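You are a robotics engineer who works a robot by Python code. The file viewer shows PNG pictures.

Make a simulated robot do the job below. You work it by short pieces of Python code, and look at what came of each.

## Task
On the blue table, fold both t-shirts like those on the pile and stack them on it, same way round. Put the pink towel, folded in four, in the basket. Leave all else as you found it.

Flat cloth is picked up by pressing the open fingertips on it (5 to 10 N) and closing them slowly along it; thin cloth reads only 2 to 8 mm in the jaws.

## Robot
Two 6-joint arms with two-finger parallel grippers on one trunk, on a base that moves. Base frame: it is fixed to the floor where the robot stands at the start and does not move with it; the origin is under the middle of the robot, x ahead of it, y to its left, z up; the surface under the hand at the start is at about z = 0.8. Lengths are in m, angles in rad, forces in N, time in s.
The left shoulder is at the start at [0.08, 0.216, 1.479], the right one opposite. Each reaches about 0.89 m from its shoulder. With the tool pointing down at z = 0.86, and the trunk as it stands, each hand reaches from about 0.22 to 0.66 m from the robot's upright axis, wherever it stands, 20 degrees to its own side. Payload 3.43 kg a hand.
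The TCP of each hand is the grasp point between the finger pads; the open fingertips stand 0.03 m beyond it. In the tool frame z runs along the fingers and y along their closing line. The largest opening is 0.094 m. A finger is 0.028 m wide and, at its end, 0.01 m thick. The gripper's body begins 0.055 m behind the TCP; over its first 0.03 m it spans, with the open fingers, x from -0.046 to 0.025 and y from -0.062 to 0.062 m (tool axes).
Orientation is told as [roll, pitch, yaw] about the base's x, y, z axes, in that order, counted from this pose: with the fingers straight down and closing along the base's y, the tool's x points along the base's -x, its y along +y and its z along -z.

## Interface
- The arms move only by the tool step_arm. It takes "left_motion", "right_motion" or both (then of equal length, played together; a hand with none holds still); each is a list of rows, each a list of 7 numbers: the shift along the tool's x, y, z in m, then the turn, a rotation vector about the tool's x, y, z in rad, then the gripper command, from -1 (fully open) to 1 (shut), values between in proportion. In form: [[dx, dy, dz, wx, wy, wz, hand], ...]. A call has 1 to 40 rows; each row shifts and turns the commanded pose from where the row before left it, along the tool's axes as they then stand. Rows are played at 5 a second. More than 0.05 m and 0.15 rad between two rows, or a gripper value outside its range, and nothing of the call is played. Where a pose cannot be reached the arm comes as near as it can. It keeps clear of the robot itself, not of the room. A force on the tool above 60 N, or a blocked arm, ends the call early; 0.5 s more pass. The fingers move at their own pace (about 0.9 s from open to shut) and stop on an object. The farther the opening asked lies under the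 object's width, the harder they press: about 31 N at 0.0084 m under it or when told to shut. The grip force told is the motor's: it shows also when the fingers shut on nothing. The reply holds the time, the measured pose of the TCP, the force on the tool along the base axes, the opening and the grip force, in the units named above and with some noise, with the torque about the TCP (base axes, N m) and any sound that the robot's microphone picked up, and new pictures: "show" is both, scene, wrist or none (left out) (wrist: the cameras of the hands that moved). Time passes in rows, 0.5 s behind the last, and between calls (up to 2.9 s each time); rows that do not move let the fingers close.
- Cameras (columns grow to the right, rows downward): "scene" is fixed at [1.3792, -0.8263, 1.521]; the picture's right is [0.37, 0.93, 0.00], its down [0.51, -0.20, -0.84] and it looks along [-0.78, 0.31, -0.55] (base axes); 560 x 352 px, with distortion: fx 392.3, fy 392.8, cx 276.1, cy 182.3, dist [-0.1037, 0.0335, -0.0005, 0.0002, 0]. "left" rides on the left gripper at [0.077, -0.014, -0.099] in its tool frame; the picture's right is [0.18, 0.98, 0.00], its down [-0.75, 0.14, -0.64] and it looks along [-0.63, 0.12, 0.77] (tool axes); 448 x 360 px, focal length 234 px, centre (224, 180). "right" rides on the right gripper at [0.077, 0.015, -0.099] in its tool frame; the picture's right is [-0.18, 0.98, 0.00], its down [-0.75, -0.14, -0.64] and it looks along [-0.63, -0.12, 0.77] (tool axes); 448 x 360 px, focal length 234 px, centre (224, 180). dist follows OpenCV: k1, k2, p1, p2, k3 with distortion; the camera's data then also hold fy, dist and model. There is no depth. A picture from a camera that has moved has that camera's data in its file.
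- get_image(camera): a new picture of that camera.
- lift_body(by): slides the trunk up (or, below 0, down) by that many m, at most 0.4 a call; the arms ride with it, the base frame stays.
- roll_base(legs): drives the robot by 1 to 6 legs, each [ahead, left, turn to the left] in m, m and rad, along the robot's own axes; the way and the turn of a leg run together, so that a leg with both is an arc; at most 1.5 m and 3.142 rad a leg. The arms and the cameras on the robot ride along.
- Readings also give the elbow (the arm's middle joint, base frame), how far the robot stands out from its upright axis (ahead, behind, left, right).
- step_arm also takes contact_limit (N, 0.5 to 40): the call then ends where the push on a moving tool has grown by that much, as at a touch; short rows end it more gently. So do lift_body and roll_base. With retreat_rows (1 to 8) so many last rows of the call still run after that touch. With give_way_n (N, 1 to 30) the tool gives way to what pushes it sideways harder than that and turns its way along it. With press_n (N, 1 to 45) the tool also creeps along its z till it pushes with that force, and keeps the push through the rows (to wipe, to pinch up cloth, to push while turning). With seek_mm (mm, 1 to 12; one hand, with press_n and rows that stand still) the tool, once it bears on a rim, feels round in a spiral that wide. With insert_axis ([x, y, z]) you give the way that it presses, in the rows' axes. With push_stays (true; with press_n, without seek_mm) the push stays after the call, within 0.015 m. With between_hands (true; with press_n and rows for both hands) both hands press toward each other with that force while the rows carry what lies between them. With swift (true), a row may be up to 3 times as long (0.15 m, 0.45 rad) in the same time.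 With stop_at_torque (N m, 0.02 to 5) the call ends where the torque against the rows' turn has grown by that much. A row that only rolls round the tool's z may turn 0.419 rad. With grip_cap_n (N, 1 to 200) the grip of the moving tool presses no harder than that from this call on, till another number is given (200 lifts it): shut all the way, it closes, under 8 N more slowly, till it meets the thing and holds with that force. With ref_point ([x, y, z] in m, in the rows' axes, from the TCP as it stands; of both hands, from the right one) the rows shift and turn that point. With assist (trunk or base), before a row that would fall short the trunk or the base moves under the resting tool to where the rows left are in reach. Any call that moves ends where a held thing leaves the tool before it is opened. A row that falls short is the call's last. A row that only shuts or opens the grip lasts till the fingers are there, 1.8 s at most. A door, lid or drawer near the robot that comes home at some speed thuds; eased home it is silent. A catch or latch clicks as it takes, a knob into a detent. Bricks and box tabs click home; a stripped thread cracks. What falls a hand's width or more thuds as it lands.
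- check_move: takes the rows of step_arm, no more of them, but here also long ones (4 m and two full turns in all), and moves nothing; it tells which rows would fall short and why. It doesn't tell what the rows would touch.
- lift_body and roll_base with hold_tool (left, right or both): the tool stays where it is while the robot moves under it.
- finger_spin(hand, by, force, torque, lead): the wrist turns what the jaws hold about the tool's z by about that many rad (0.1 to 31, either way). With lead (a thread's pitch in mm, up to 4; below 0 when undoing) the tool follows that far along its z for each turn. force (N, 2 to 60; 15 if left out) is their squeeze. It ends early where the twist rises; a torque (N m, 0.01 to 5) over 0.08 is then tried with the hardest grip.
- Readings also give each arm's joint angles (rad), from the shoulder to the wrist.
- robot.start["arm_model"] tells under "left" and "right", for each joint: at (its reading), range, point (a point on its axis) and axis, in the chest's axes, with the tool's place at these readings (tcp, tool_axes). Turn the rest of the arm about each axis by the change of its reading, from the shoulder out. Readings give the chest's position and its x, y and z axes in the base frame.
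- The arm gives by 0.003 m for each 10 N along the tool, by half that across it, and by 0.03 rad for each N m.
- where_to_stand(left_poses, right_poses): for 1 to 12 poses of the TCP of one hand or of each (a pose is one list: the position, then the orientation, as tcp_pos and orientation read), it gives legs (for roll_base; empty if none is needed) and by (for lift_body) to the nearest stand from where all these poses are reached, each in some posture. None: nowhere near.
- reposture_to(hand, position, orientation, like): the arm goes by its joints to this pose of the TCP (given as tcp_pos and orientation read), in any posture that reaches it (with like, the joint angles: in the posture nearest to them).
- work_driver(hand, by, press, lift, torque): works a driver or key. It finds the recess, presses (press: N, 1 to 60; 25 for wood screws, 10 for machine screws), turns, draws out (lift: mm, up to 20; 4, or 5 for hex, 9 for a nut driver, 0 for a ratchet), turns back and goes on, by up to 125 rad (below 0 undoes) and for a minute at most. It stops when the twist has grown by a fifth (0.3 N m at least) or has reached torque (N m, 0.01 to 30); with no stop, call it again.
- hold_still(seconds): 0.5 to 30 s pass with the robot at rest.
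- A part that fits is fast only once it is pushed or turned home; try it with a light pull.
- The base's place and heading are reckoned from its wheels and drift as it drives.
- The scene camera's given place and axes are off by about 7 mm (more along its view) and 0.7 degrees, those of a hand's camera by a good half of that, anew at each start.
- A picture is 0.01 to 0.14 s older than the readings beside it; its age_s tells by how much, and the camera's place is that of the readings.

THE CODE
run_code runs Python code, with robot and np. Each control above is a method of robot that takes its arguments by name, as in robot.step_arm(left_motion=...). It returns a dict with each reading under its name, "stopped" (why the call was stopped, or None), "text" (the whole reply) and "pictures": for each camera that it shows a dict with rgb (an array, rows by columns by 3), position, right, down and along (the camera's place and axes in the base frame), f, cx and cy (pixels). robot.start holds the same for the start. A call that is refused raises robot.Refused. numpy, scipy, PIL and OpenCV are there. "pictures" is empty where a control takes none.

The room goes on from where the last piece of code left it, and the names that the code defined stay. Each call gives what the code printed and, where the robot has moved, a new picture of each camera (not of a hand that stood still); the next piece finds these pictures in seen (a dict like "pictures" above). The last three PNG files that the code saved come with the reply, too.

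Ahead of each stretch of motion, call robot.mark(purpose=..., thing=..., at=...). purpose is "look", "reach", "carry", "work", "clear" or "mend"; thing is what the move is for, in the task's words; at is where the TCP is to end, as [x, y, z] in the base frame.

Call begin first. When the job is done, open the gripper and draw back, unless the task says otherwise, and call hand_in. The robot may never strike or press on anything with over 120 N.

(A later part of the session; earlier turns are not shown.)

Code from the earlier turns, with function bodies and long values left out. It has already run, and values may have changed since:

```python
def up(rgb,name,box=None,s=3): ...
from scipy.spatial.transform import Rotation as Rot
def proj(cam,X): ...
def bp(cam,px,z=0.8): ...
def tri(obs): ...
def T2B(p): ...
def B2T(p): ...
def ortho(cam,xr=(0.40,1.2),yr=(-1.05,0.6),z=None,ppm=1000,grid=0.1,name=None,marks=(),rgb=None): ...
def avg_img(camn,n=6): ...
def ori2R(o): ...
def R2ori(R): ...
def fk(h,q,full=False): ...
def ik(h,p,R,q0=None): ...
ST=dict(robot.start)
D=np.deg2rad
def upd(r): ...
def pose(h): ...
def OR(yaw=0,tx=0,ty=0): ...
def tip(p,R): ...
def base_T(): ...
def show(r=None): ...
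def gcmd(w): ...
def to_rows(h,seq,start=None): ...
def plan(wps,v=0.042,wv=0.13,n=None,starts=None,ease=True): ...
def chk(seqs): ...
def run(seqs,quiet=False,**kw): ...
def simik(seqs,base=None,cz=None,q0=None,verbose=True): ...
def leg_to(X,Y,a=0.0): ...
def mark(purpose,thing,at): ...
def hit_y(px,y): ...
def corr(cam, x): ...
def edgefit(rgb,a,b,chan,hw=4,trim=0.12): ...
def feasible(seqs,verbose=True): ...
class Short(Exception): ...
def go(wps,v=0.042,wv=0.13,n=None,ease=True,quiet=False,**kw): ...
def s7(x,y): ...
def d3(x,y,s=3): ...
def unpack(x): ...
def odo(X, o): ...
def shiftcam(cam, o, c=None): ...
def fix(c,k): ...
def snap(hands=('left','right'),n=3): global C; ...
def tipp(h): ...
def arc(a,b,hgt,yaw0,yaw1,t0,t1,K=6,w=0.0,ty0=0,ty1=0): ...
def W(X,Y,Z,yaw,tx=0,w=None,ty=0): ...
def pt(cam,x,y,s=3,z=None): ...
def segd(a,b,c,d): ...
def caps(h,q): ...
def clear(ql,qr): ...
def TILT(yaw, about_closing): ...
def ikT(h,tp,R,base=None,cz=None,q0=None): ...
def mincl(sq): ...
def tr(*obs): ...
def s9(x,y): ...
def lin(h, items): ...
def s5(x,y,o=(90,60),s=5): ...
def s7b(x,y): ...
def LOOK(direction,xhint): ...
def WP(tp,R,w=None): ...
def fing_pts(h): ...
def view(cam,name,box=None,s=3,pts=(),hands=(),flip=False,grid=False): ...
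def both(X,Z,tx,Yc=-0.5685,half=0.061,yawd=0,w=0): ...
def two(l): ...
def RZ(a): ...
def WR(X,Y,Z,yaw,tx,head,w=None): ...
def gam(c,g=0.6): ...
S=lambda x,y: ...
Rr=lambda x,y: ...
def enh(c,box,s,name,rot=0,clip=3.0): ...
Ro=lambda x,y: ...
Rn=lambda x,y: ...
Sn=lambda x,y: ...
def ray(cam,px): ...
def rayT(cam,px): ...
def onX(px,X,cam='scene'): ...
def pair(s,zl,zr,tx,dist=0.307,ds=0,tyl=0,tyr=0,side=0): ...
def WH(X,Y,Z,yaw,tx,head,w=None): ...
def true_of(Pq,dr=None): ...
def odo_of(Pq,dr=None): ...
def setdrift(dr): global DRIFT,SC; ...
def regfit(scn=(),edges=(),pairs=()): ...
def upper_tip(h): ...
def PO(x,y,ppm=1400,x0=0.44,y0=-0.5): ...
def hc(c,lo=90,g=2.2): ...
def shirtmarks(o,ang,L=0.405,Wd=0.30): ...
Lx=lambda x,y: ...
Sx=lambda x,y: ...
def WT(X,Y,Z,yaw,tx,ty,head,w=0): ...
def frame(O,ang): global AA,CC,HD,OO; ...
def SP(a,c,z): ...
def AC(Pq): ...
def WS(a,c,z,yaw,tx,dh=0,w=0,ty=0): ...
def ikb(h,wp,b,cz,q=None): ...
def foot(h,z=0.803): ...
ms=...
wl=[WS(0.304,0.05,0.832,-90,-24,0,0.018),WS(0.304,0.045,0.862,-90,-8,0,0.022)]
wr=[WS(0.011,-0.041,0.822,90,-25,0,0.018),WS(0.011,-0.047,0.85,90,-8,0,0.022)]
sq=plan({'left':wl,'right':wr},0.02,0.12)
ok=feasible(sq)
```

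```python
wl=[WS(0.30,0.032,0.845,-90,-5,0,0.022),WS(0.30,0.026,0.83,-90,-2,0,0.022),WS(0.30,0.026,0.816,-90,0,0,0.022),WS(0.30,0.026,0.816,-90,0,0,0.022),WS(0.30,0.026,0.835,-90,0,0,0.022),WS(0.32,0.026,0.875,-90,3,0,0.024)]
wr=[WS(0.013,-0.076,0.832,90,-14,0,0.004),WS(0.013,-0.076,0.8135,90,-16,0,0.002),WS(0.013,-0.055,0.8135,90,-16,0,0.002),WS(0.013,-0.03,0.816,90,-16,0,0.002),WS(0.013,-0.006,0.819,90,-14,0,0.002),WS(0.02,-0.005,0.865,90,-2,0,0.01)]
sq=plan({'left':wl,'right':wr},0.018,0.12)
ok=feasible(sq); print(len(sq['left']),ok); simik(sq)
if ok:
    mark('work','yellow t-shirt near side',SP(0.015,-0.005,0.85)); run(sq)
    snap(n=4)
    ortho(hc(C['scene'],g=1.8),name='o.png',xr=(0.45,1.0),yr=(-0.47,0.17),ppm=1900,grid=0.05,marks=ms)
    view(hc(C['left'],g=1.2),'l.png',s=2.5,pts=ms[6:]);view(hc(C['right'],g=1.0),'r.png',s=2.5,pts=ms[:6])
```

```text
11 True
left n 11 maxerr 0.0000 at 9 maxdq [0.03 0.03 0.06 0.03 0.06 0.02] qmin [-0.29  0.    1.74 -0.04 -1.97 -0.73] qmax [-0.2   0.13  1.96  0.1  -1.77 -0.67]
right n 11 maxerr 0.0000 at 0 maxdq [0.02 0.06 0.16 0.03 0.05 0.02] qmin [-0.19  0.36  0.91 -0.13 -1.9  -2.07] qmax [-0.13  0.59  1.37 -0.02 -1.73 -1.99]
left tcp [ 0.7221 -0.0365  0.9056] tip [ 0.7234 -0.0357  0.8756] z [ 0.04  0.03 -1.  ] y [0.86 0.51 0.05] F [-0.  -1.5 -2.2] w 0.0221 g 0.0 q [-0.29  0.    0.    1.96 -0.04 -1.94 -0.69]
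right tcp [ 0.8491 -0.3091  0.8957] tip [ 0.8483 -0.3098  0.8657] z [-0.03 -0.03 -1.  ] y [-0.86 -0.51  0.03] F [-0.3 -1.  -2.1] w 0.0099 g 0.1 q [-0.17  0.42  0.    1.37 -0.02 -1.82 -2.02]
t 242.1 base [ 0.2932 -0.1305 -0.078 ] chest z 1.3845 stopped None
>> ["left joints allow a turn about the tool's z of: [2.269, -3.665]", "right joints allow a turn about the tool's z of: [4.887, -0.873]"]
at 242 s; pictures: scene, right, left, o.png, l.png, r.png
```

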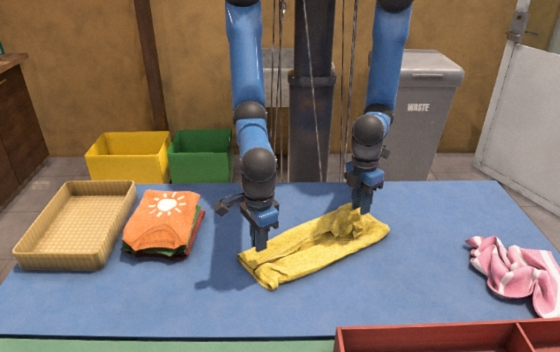

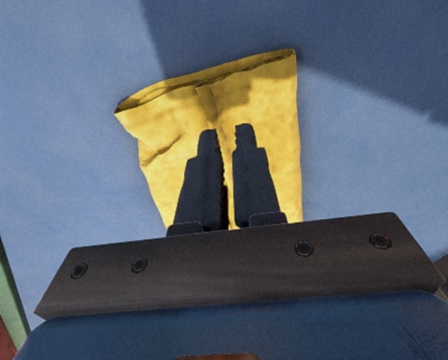

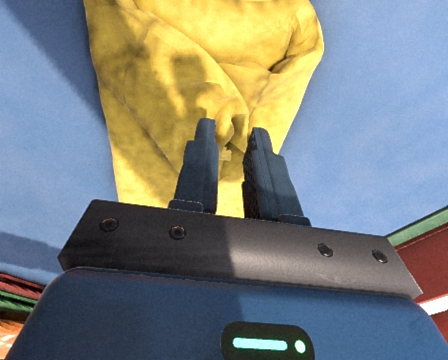

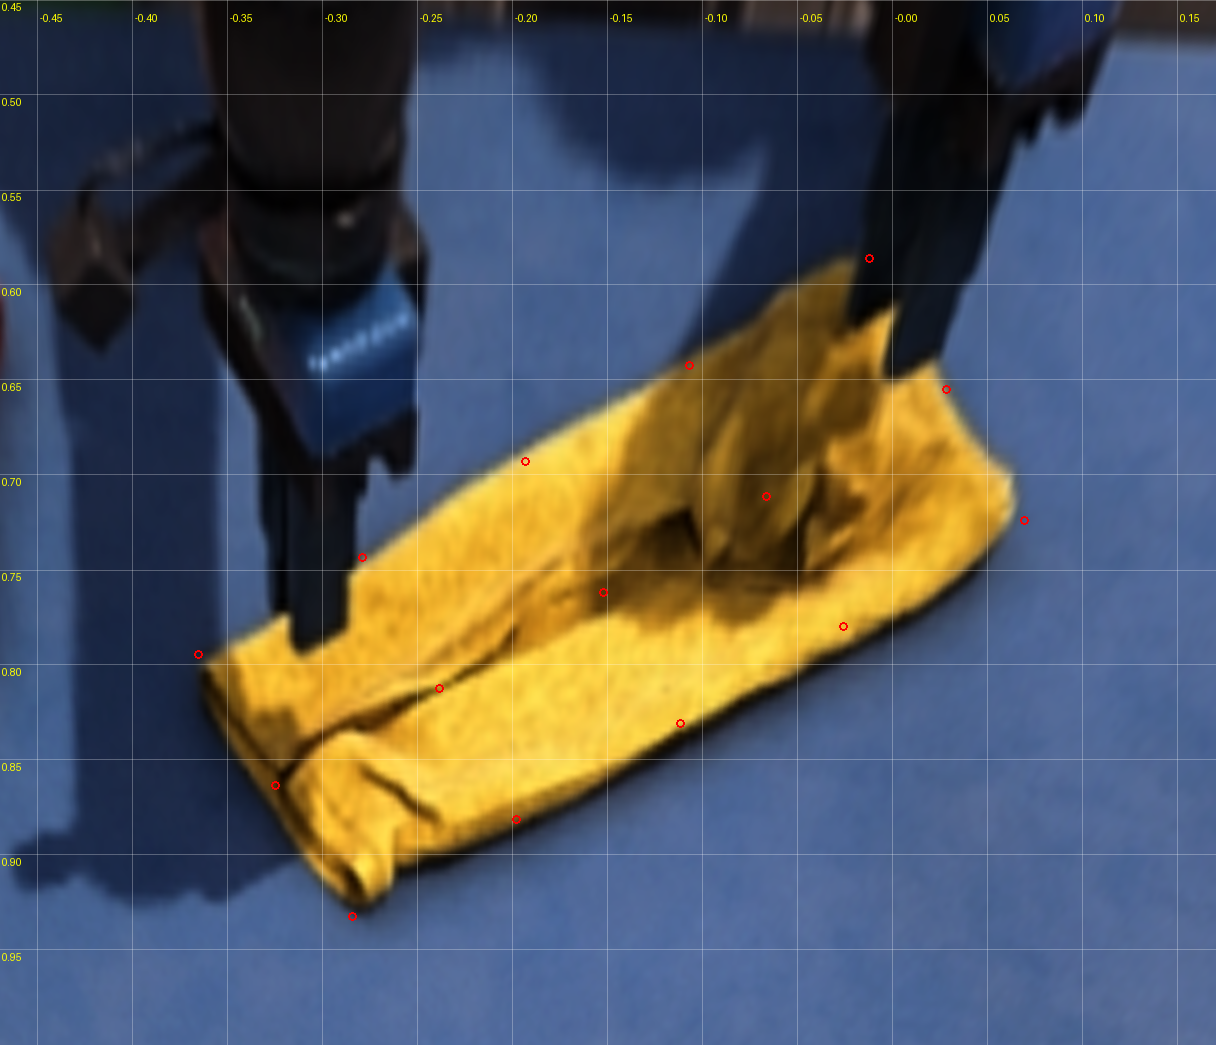

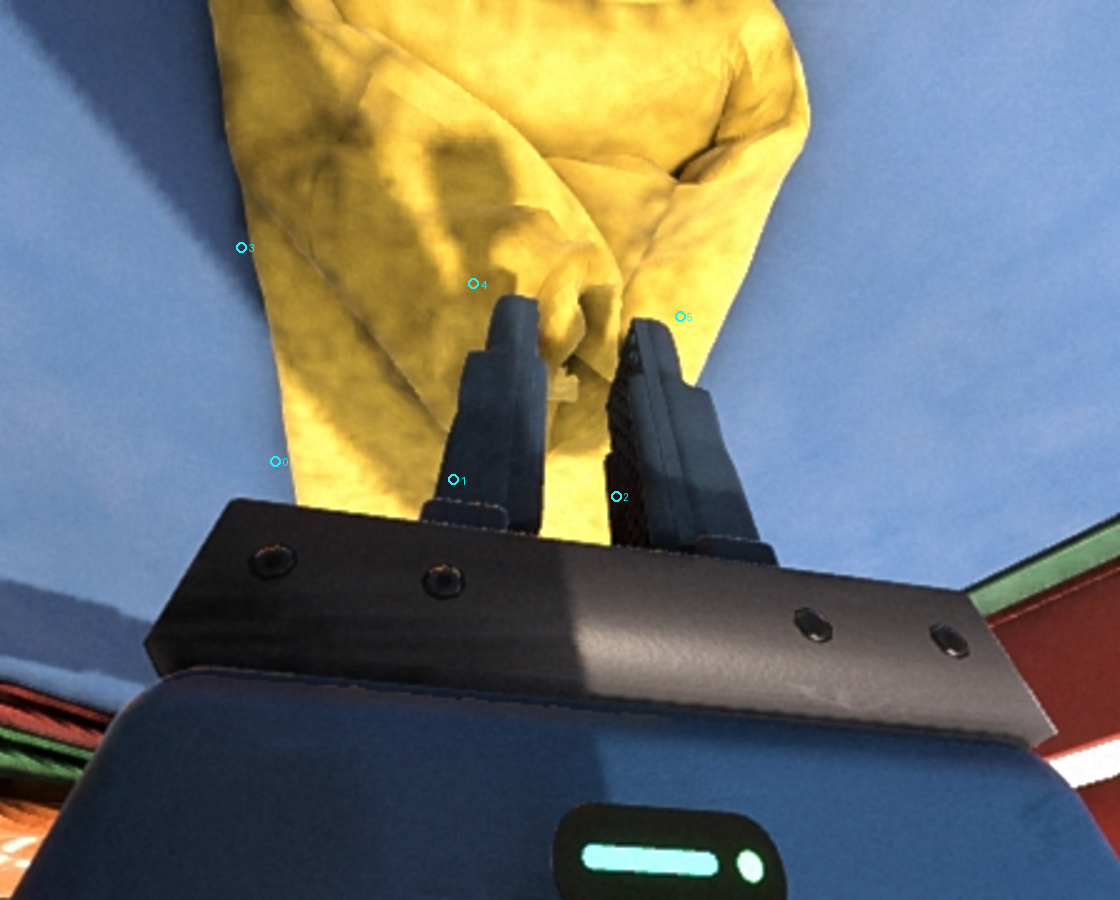

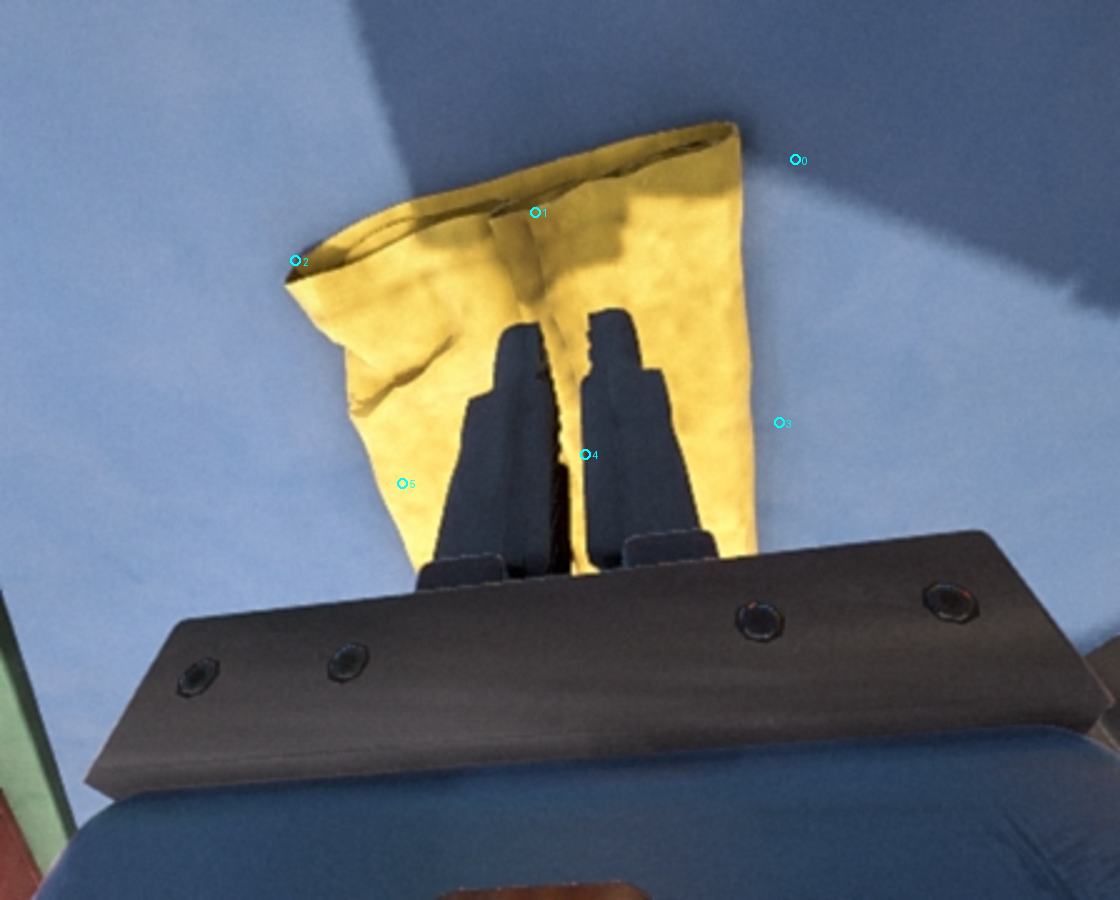

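```python
O0=OO.copy(); A0=120.5
def strip_wp(s,O1,A1,a,c,z,yaw,w,dh=0):
    ang=A0+(A1-A0)*s; av=np.array([np.cos(D(ang)),np.sin(D(ang)),0]); cv=np.array([av[1],-av[0],0])
    a0=np.array([np.cos(D(A0)),np.sin(D(A0)),0]); a1=np.array([np.cos(D(A1)),np.sin(D(A1)),0])
    M=(O0+0.2*a0)*(1-s)+(np.array([O1[0],O1[1],0])+0.2*a1)*s
    return WP(M+(a-0.2)*av+c*cv+[0,0,z],RZ(ang-90+dh)@OR(yaw,0),w)
for O1 in [(0.827,-0.10),(0.827,-0.06)]:
    wl=[WS(0.312,0.0,0.85,-90,0,0,0.07),WS(0.312,0.0,0.812,-90,0,0,0.08)]+[strip_wp(s,O1,178.3,0.312,0,0.812,-90,0.08) for s in np.linspace(0,1,7)[1:]]
    wr=[WS(0.04,0.004,0.845,90,0,0,0.07),WS(0.04,0.004,0.808,90,0,0,0.08)]+[strip_wp(s,O1,178.3,0.04,0.004,0.808,90,0.08) for s in np.linspace(0,1,7)[1:]]
    sq=plan({'left':wl,'right':wr},0.03,0.12)
    print(len(sq['left']),feasible(sq)); simik(sq); print(mincl(sq))
```

```text
13 True
left n 13 maxerr 0.0000 at 4 maxdq [0.08 0.07 0.08 0.03 0.09 0.19] qmin [-0.85 -0.41  1.8  -0.03 -1.92 -0.66] qmax [-0.31 -0.01  2.12  0.   -1.72  0.9 ]
right n 13 maxerr 0.0000 at 10 maxdq [0.05 0.01 0.1  0.01 0.09 0.07] qmin [-0.62  0.4   1.17 -0.01 -1.78 -2.57] qmax [-0.19  0.43  1.35  0.   -1.6  -1.97]
(np.float64(0.049741754804474375), 'fore2', 'fore', 12)
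13 True
left n 13 maxerr 0.0000 at 10 maxdq [0.06 0.07 0.08 0.03 0.09 0.17] qmin [-0.72 -0.49  1.8  -0.03 -1.92 -0.66] qmax [-0.31 -0.01  2.18  0.   -1.68  0.77]
right n 13 maxerr 0.0000 at 10 maxdq [0.06 0.01 0.09 0.01 0.09 0.07] qmin [-0.68  0.4   1.05 -0.01 -1.78 -2.51] qmax [-0.19  0.5   1.35  0.   -1.56 -1.97]
(np.float64(0.06458691971125621), 'fore2', 'fore', 12)
at 242 s; pictures: scene
```

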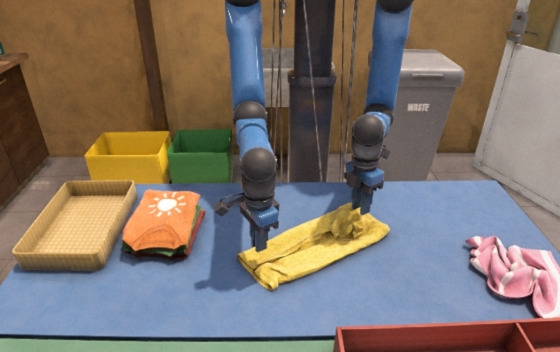

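```python
O1=(0.827,-0.09)
mark('reach','yellow t-shirt',SP(0.18,0,0.84))
go({'left':[WS(0.314,0.008,0.852,-90,0,0,0.075),WS(0.312,0.0,0.815,-90,0,0,0.08)],'right':[WS(0.034,0.003,0.845,90,0,0,0.075),WS(0.04,0.004,0.811,90,0,0,0.08)]},v=0.018,quiet=True)
zl,zr=tipp('left')[2],tipp('right')[2]
wl=[strip_wp(s,O1,178.3,0.312,0,zl,-90,0.08) for s in np.linspace(0,1,7)[1:]]
wr=[strip_wp(s,O1,178.3,0.04,0.004,zr,90,0.08) for s in np.linspace(0,1,7)[1:]]
sq=plan({'left':wl,'right':wr},0.022,0.08)
sq={h:[pose(h)+(0.08,)]*4+sq[h] for h in sq}
ok=feasible(sq); print(len(sq['left']),ok,mincl(sq))
if ok:
    mark('work','yellow t-shirt',(0.65,-0.09,0.835)); run(sq,press_n=6)
    frame(O1,178.3)
    snap(n=4)
    ms=[SP(a,c,0.803) for a in(0,0.1,0.2,0.3,0.41) for c in(-0.08,0,0.08)]
    view('scene','s.png',box=(260,130,400,290),s=6,pts=ms)
    view(hc(C['left'],g=1.2),'l.png',s=2.5,pts=ms[6:]);view(hc(C['right'],g=1.0),'r.png',s=2.5,pts=ms[:6])
```

```text
19 True (np.float64(0.05370171767074697), 'fore2', 'fore', 18)
left tcp [ 0.5156 -0.081   0.8356] tip [ 0.5159 -0.081   0.8056] z [ 0.01 -0.   -1.  ] y [ 0.04  1.   -0.  ] F [3.6 1.3 7.6] w 0.0795 g 0.4 q [-0.84 -0.42  0.    2.12 -0.   -1.69  0.88]
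right tcp [ 0.788  -0.085   0.8354] tip [ 0.7879 -0.0849  0.8054] z [-0.  0. -1.] y [-0.03 -1.   -0.  ] F [ 1.2 -3.6  5.2] w 0.0795 g 0.1 q [-0.62  0.44  0.    1.15  0.   -1.59 -2.57]
t 248.4 base [ 0.2932 -0.1305 -0.078 ] chest z 1.3845 stopped None
>> ["left joints allow a turn about the tool's z of: [3.84, -2.094]", "right joints allow a turn about the tool's z of: [5.585, -0.349]"]
at 249 s; pictures: scene, right, left, s.png, l.png, r.png
```

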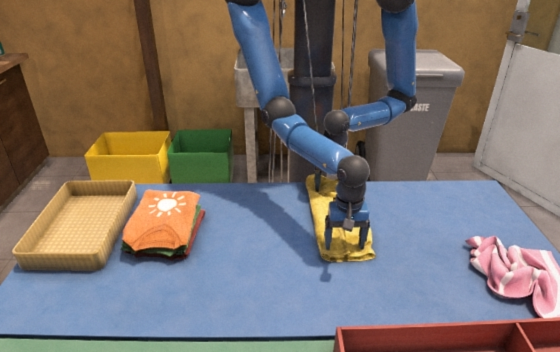

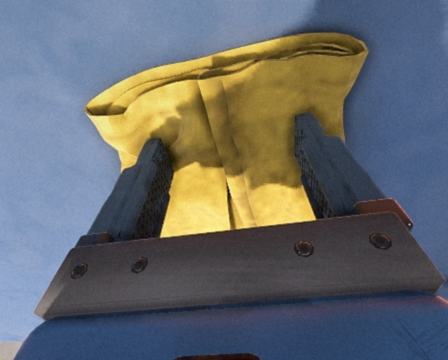

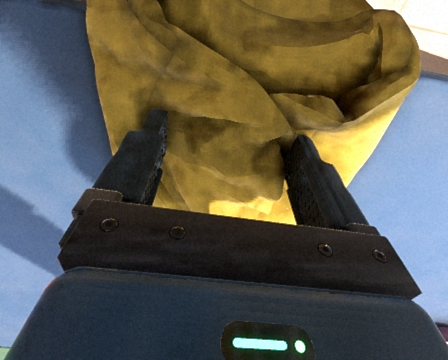

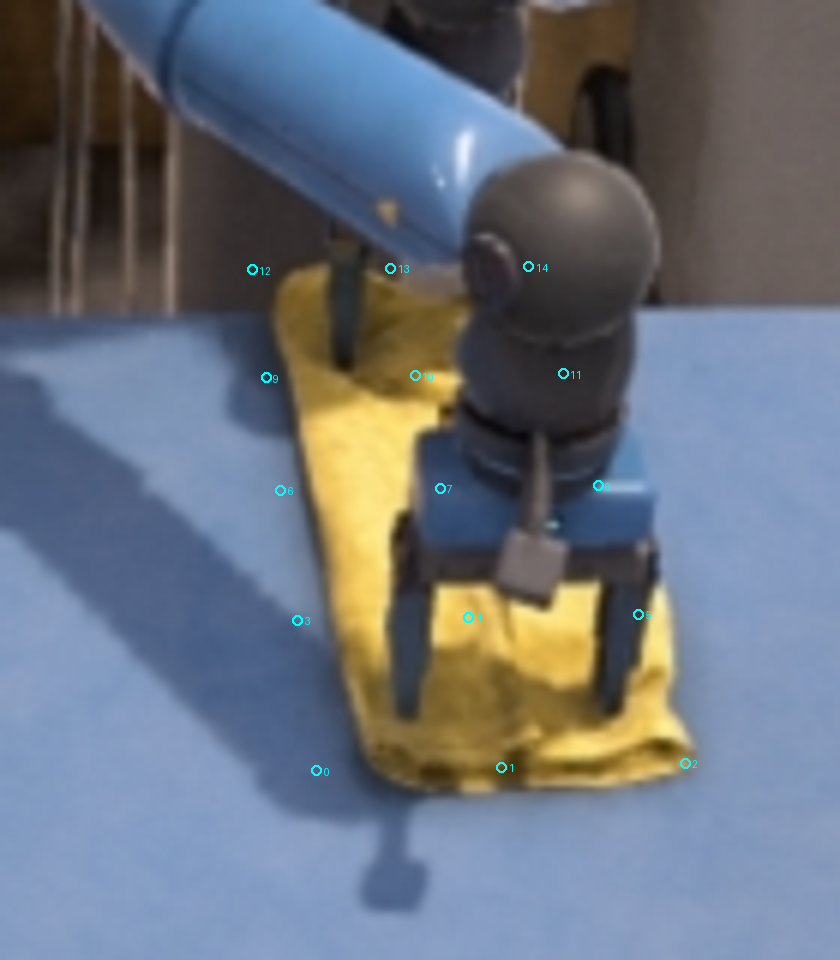

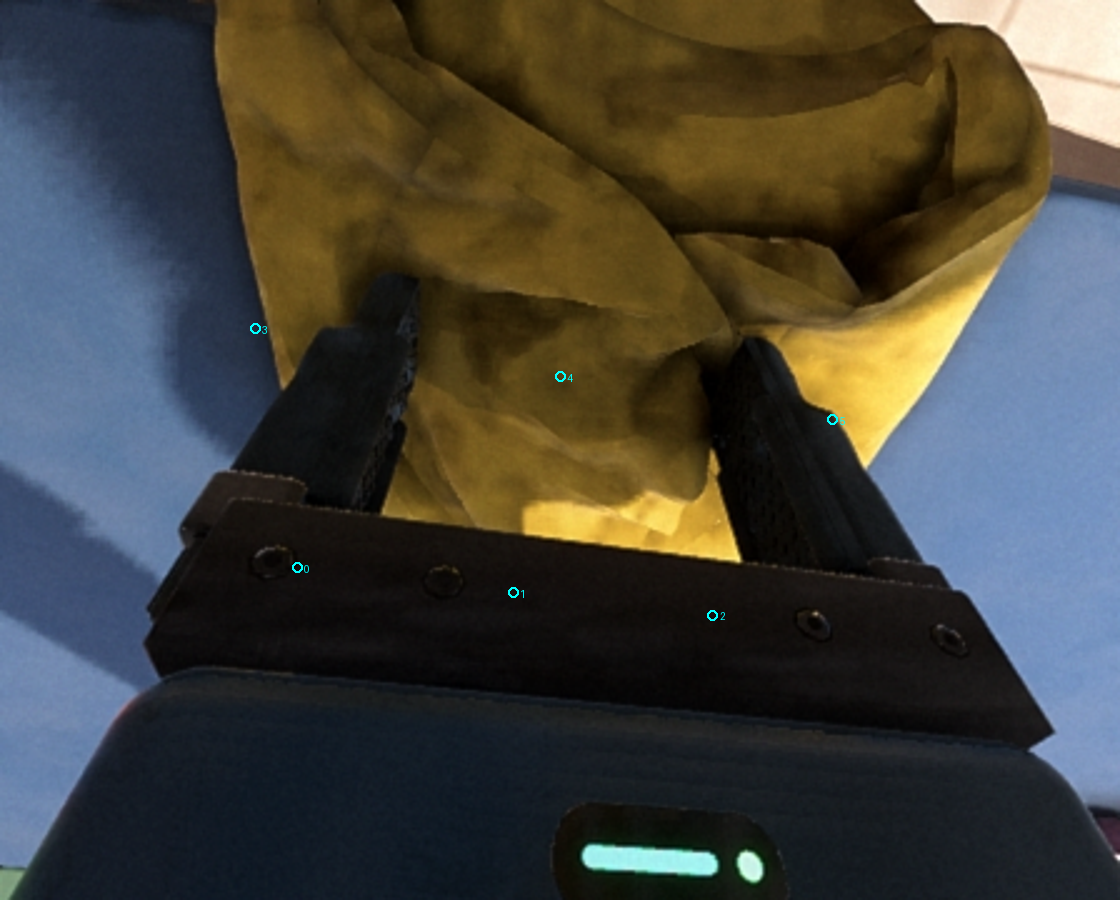

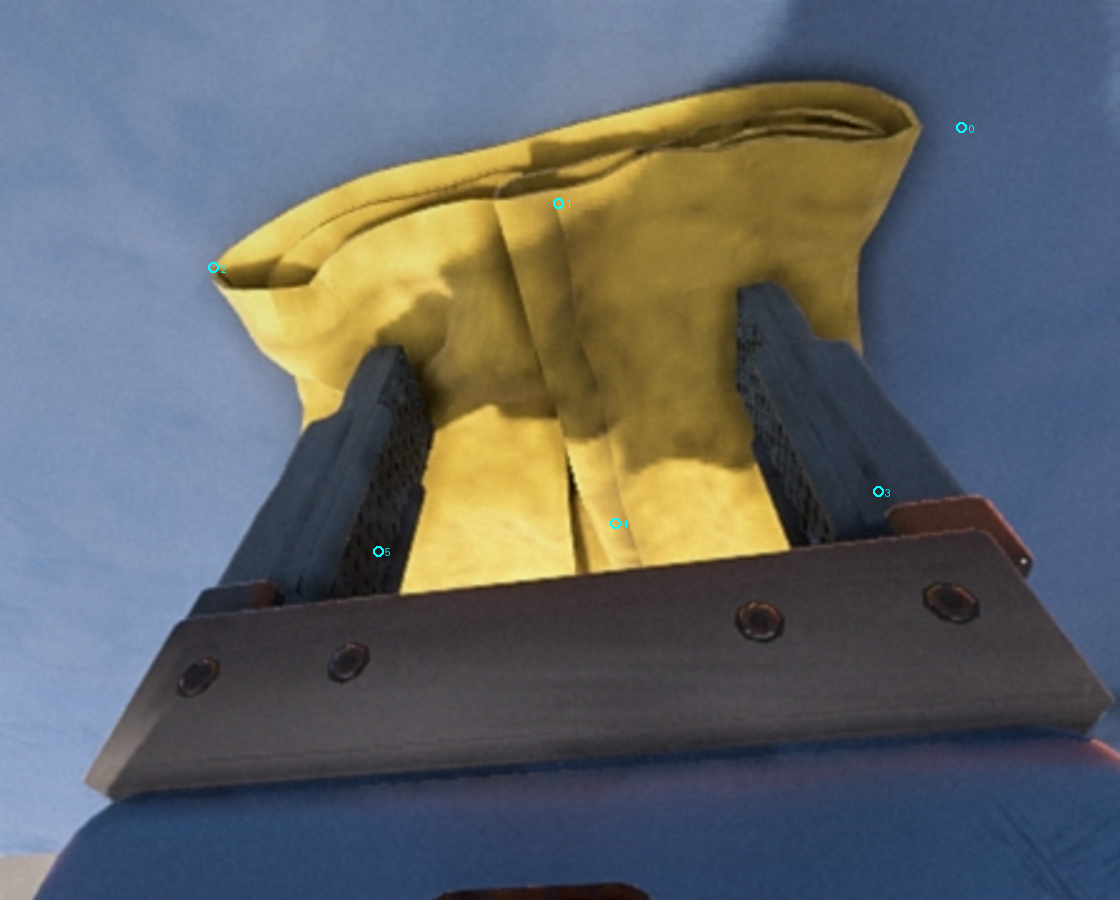

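```python
def rel(b_from,wp):
    """pose that stands to the present base as wp stands to base b_from"""
    b=base_T(); Rz=Rot.from_euler('z',b[2]-b_from[2]).as_matrix()
    return (Rz@(wp[0]-[b_from[0],b_from[1],0])+[b[0],b[1],0],Rz@wp[1],wp[2])
Yc=-0.076
for bx in (0.0,-0.04):
    bn=(bx,Yc,D(-1.7))
    pre=both(0.385,0.91,50,Yc,0.062,-1.7,0.05); pre2=both(0.40,0.83,58,Yc,0.06,-1.7,0.05); gr=both(0.455,0.803,60,Yc,0.06,-1.7,0.05)
    wl=[WS(0.312,0.0,0.85,-90,0,0,0.078),WH(0.58,0.0,0.90,-90,22,35,0.06)]+[rel(bn,a[0]) for a in (pre,pre2,gr)]
    wr=[WS(0.04,0.004,0.85,90,0,0,0.078),WH(0.77,-0.17,0.90,90,22,40,0.06)]+[rel(bn,a[1]) for a in (pre,pre2,gr)]
    sq=plan({'left':wl,'right':wr},0.04,0.13)
    print(bx,len(sq['left']),feasible(sq)); simik(sq); print(mincl(sq))
```

```text
0.0 22 True
left n 22 maxerr 0.0000 at 3 maxdq [0.1  0.06 0.2  0.15 0.14 0.2 ] qmin [-0.88 -0.5   1.66 -1.03 -1.96 -0.62] qmax [-0.69 -0.32  2.4  -0.   -0.7   0.87]
right n 22 maxerr 0.0000 at 17 maxdq [0.1  0.09 0.2  0.16 0.14 0.24] qmin [-0.95 -0.42  1.22 -1.04 -1.75 -2.56] qmax [-0.43  0.44  2.2   0.13 -0.78 -0.21]
(np.float64(0.02947161948278082), 'fore2', 'fore2', 19)
-0.04 22 True
left n 22 maxerr 0.0000 at 16 maxdq [0.07 0.07 0.19 0.16 0.16 0.2 ] qmin [-0.86 -0.49  1.59 -0.96 -1.96 -0.76] qmax [-0.59 -0.24  2.4  -0.   -0.63  0.87]
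right n 22 maxerr 0.0000 at 0 maxdq [0.07 0.07 0.19 0.15 0.16 0.21] qmin [-0.81 -0.35  1.22 -1.   -1.75 -2.56] qmax [-0.43  0.44  2.15  0.13 -0.7  -0.32]
(np.float64(0.029473269538273686), 'fore2', 'fore2', 19)
at 249 s; pictures: scene
```

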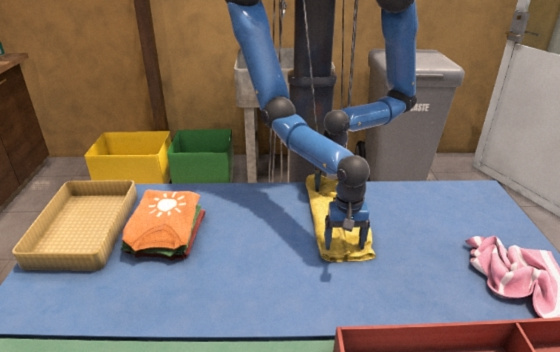

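```python
def both2(X,Z,tx,Yc,half,yawd=0,w=0,toe=0):
    c,s=np.cos(D(yawd)),np.sin(D(yawd))
    return (WP([X-half*s,Yc+half*c,Z],RZ(yawd)@OR(-90,tx,-toe),w),WP([X+half*s,Yc-half*c,Z],RZ(yawd)@OR(90,tx,toe),w))
bn=(0.0,Yc,D(-1.7)); pre=both2(0.385,0.91,50,Yc,0.064,-1.7,0.05,6)
wl=[WS(0.312,0.0,0.85,-90,0,0,0.078),WH(0.58,-0.03,0.90,-90,22,35,0.06),rel(bn,pre[0])]
wr=[WS(0.04,0.004,0.85,90,0,0,0.078),WH(0.76,-0.19,0.90,90,22,40,0.06),rel(bn,pre[1])]
sq=plan({'left':wl,'right':wr},0.04,0.13)
ok=feasible(sq); print(len(sq['left']),ok,mincl(sq))
if ok and mincl(sq)[0]>0.028:
    mark('reach','yellow t-shirt collar end',(0.43,Yc,0.82)); run(sq,quiet=True)
    r=upd(robot.roll_base(legs=[leg_to(*bn)])); show(r)
    snap(n=5)
    view('scene','s.png',box=(260,110,400,280),s=6,hands=('left','right'))
    view(hc(C['left'],g=1.0),'l.png',s=2.5);view(hc(C['right'],g=1.0),'r.png',s=2.5)
```

```text
18 True (np.float64(0.054598096280428415), 'body', 'body', 17)
left tcp [ 0.3658 -0.0072  0.926 ] tip [ 0.3886 -0.0107  0.9068] z [ 0.76 -0.12 -0.64] y [0.65 0.02 0.76] F [ 1.  -0.1 -1. ] w 0.0502 g 0.2 q [-0.77 -0.51  0.    2.22 -0.57 -1.02 -0.67]
right tcp [ 0.3608 -0.1423  0.9279] tip [ 0.3839 -0.1403  0.9088] z [ 0.77  0.07 -0.64] y [-0.64  0.06 -0.77] F [ 0.5 -0.2  0.6] w 0.0515 g 0.1 q [-0.84 -0.48  0.    2.2  -0.61 -1.08 -0.62]
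t 254.6 base [ 0.0043 -0.0744 -0.031 ] chest z 1.3844 stopped None
at 255 s; pictures: scene, right, left, s.png, l.png, r.png
```

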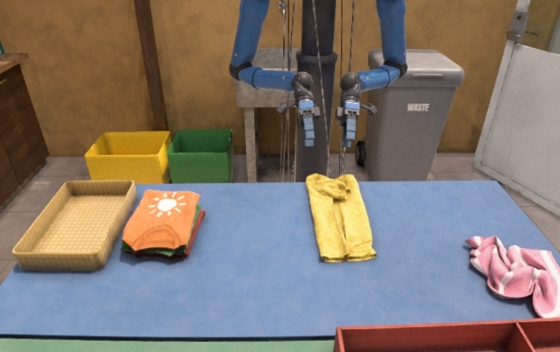

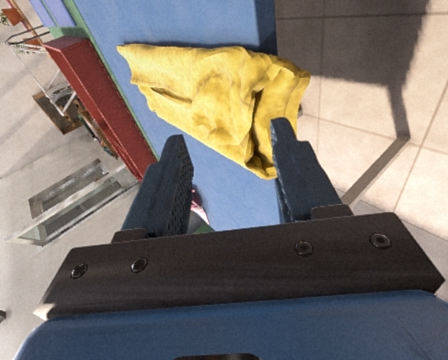

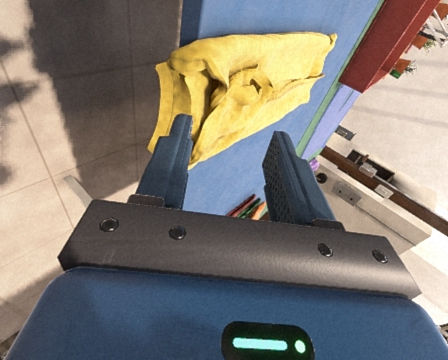

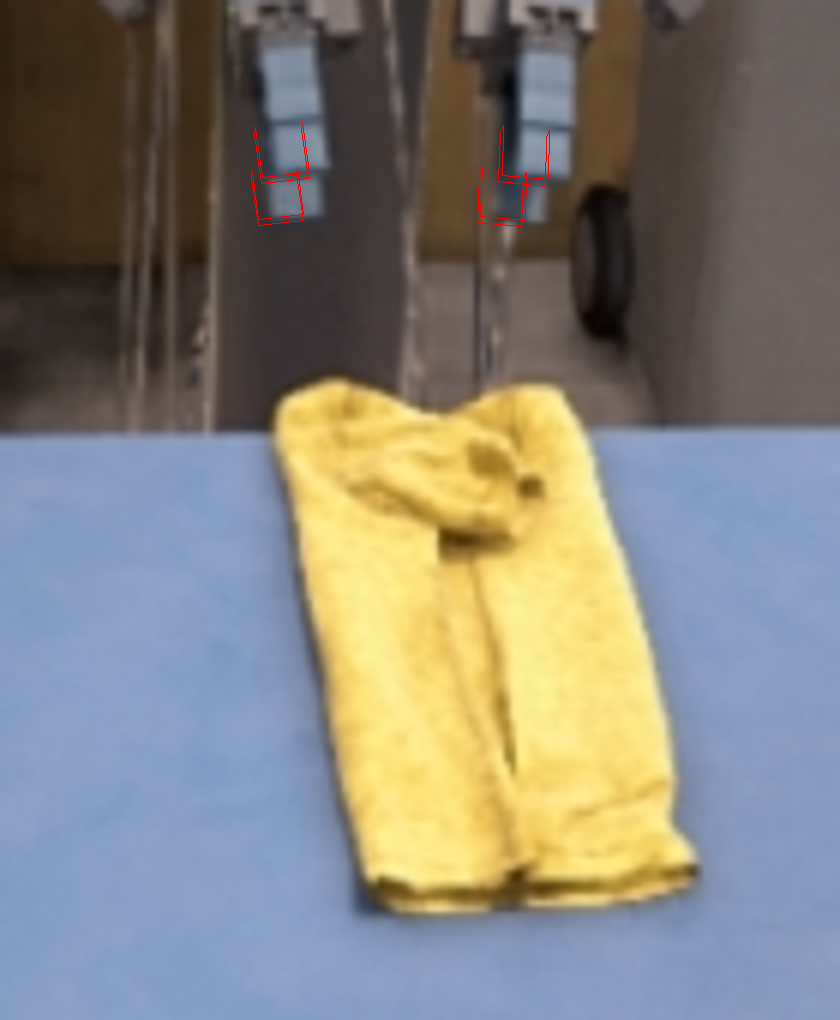

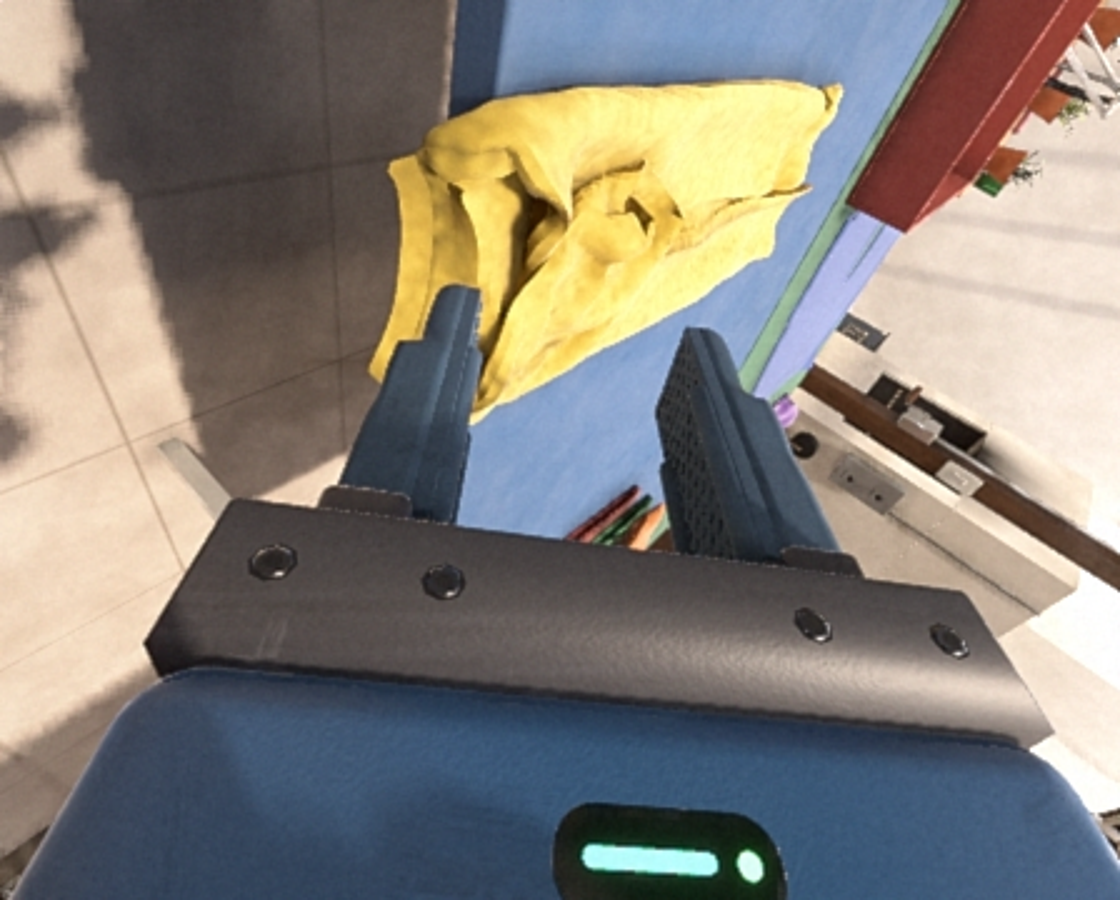

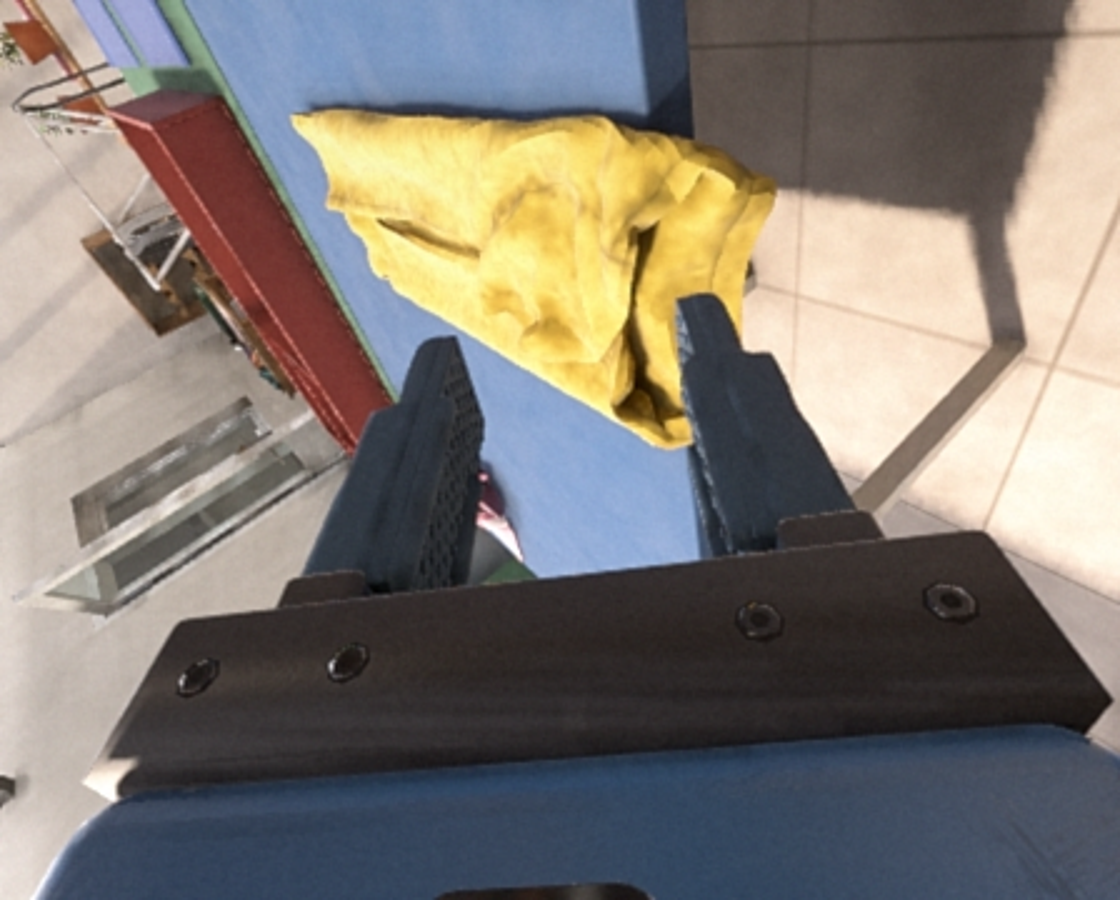

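```python
Lq=lambda x,y:('left',(x/2.5,y/2.5)); Rq=lambda x,y:('right',(x/2.5,y/2.5))
print('edge',[pt('left',*p,2.5,0.8).round(4) for p in [(497,95),(510,0)]],[pt('right',*p,2.5,0.8).round(4) for p in [(650,115),(635,0)]])
print('Rneck',tr(Lq(370,372),Rq(775,187)))
print('hemR',tr(Lq(772,252),Rq(292,117)),'hemL',tr(Lq(840,88),Rq(375,272)))
def outer_tip(h,up=1):
    p,R=pose(h); y=R[:,1]*np.sign(R[2,1])*up; return tipp(h)+y*(0.01+ST[h+'_gripper_width']/2)
scn=[(outer_tip('right'),(260+303/6,110+171/6)),(outer_tip('left'),(260+545/6,110+175/6))]
edges=[(pt('left',*p,2.5,0.8),0.468) for p in [(497,95),(510,0)]]+[(pt('right',*p,2.5,0.8),0.468) for p in [(650,115),(635,0)]]
pairs=[]
dr=regfit(scn,edges)
enh(C['left'],(130,30,260,190),6,'l.png',clip=2); enh(C['right'],(210,30,330,200),6,'r.png',clip=2)
```

```text
edge [array([0.4647, 0.0064, 0.8   ]), array([0.4654, 0.0361, 0.8   ])] [array([ 0.4573, -0.1585,  0.8   ]), array([ 0.4577, -0.1942,  0.8   ])]
Rneck (array([ 0.42  , -0.1261,  0.7772]), array([0.0009, 0.0009]))
hemR (array([ 0.8399, -0.1499,  0.8189]), array([0.0012, 0.0012])) hemL (array([ 0.8325, -0.012 ,  0.8128]), array([0.0022, 0.0022]))
[0.0079 0.0117 0.0367] [ 0.0004  0.0018 -0.0003  0.0012  0.0001 -0.0003 -0.0012  0.0005  0.0001]
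at 255 s; pictures: l.png, r.png
```

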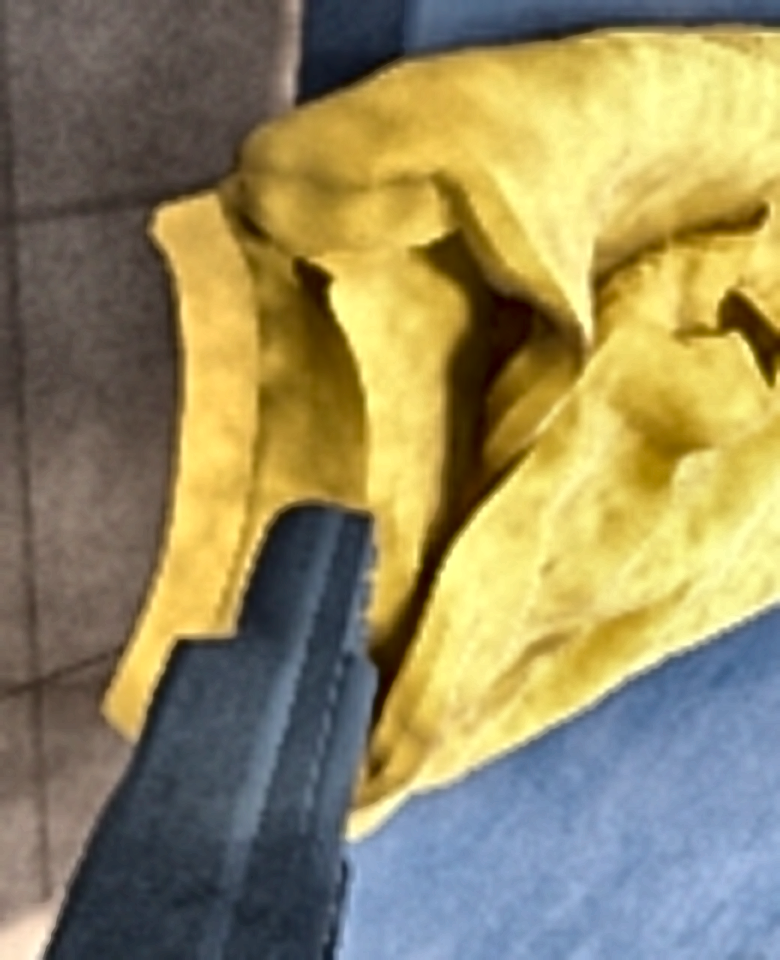

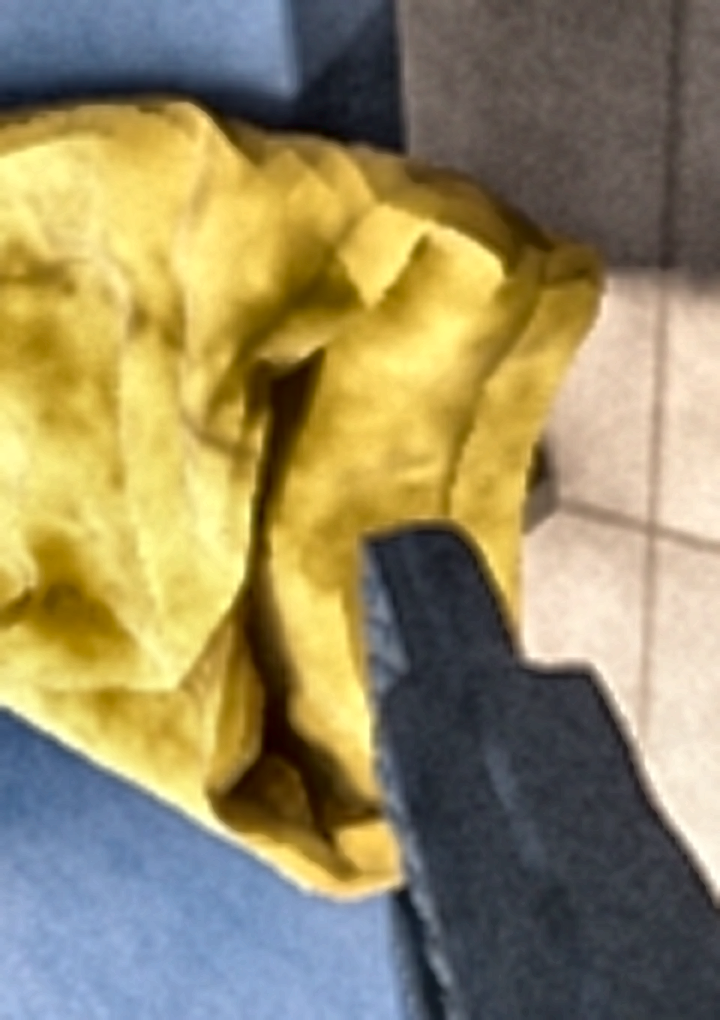

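```python
setdrift(dr)
print([pt('left',388,165,2.5,z).round(4) for z in(0.777,0.79)],[pt('left',*p,2.5,0.808).round(4) for p in [(490,100),(560,88)]],[pt('right',*p,2.5,0.808).round(4) for p in [(690,143),(640,128),(560,120)]])
def both3(X,Z,tx,Yc,half,yawd=0,w=0,toe=0):
    c,s=np.cos(D(yawd)),np.sin(D(yawd))
    return (WP([X-half*s,Yc+half*c,Z],RZ(yawd-toe)@OR(-90,tx),w),WP([X+half*s,Yc-half*c,Z],RZ(yawd+toe)@OR(90,tx),w))
Yc=-0.079
sq=plan(two([both3(0.385,0.84,68,Yc,0.058,-2,0.07,6),both3(0.40,0.798,78,Yc,0.054,-2,0.07,6),both3(0.445,0.796,78,Yc,0.053,-2,0.07,6)]),0.03,0.12)
ok=feasible(sq); print(len(sq['left']),ok,mincl(sq)); simik(sq)
if ok and mincl(sq)[0]>0.028:
    run(sq); snap(n=3)
    view('scene','s.png',box=(280,140,380,220),s=9,hands=('left','right'))
    view(hc(C['left'],g=1.0),'l.png',s=2.5);view(hc(C['right'],g=1.0),'r.png',s=2.5)
```

```text
[array([ 0.4323, -0.0245,  0.777 ]), array([ 0.4224, -0.0175,  0.79  ])] [array([0.453 , 0.0085, 0.808 ]), array([0.4914, 0.0098, 0.808 ])] [array([ 0.4315, -0.1531,  0.808 ]), array([ 0.4552, -0.1569,  0.808 ]), array([ 0.5024, -0.1577,  0.808 ])]
8 True (np.float64(0.03660247552543605), 'body', 'body', 7)
left n 8 maxerr 0.0000 at 4 maxdq [0.1  0.07 0.21 0.25 0.09 0.27] qmin [-1.   -0.54  1.39 -1.87 -0.95 -0.56] qmax [-0.77 -0.31  2.17 -0.69 -0.68  0.54]
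right n 8 maxerr 0.0000 at 6 maxdq [0.09 0.07 0.22 0.23 0.08 0.25] qmin [-1.05 -0.5   1.36 -1.8  -1.02 -0.51] qmax [-0.84 -0.28  2.14 -0.73 -0.75  0.49]
left tcp [ 0.4205 -0.0225  0.8009] tip [ 0.4495 -0.0266  0.7944] z [ 0.97 -0.14 -0.22] y [ 0.21 -0.03  0.98] F [ 0.8  0.7 -2.4] w 0.0703 g 0.0 q [-0.77 -0.31  0.    1.38 -1.86 -0.68  0.52]
right tcp [ 0.4162 -0.1343  0.8003] tip [ 0.4455 -0.1323  0.794 ] z [ 0.98  0.07 -0.21] y [-0.21 -0.01 -0.98] F [-0.5 -1.3 -0.2] w 0.0696 g 0.0 q [-0.83 -0.28  0.    1.36 -1.81 -0.74  0.5 ]
t 256.7 base [ 0.0045 -0.0745 -0.031 ] chest z 1.3845 stopped None
>> ["left joints allow a turn about the tool's z of: [3.491, -2.443]", "right joints allow a turn about the tool's z of: [2.443, -3.491]"]
at 257 s; pictures: scene, right, left, s.png, l.png, r.png
```

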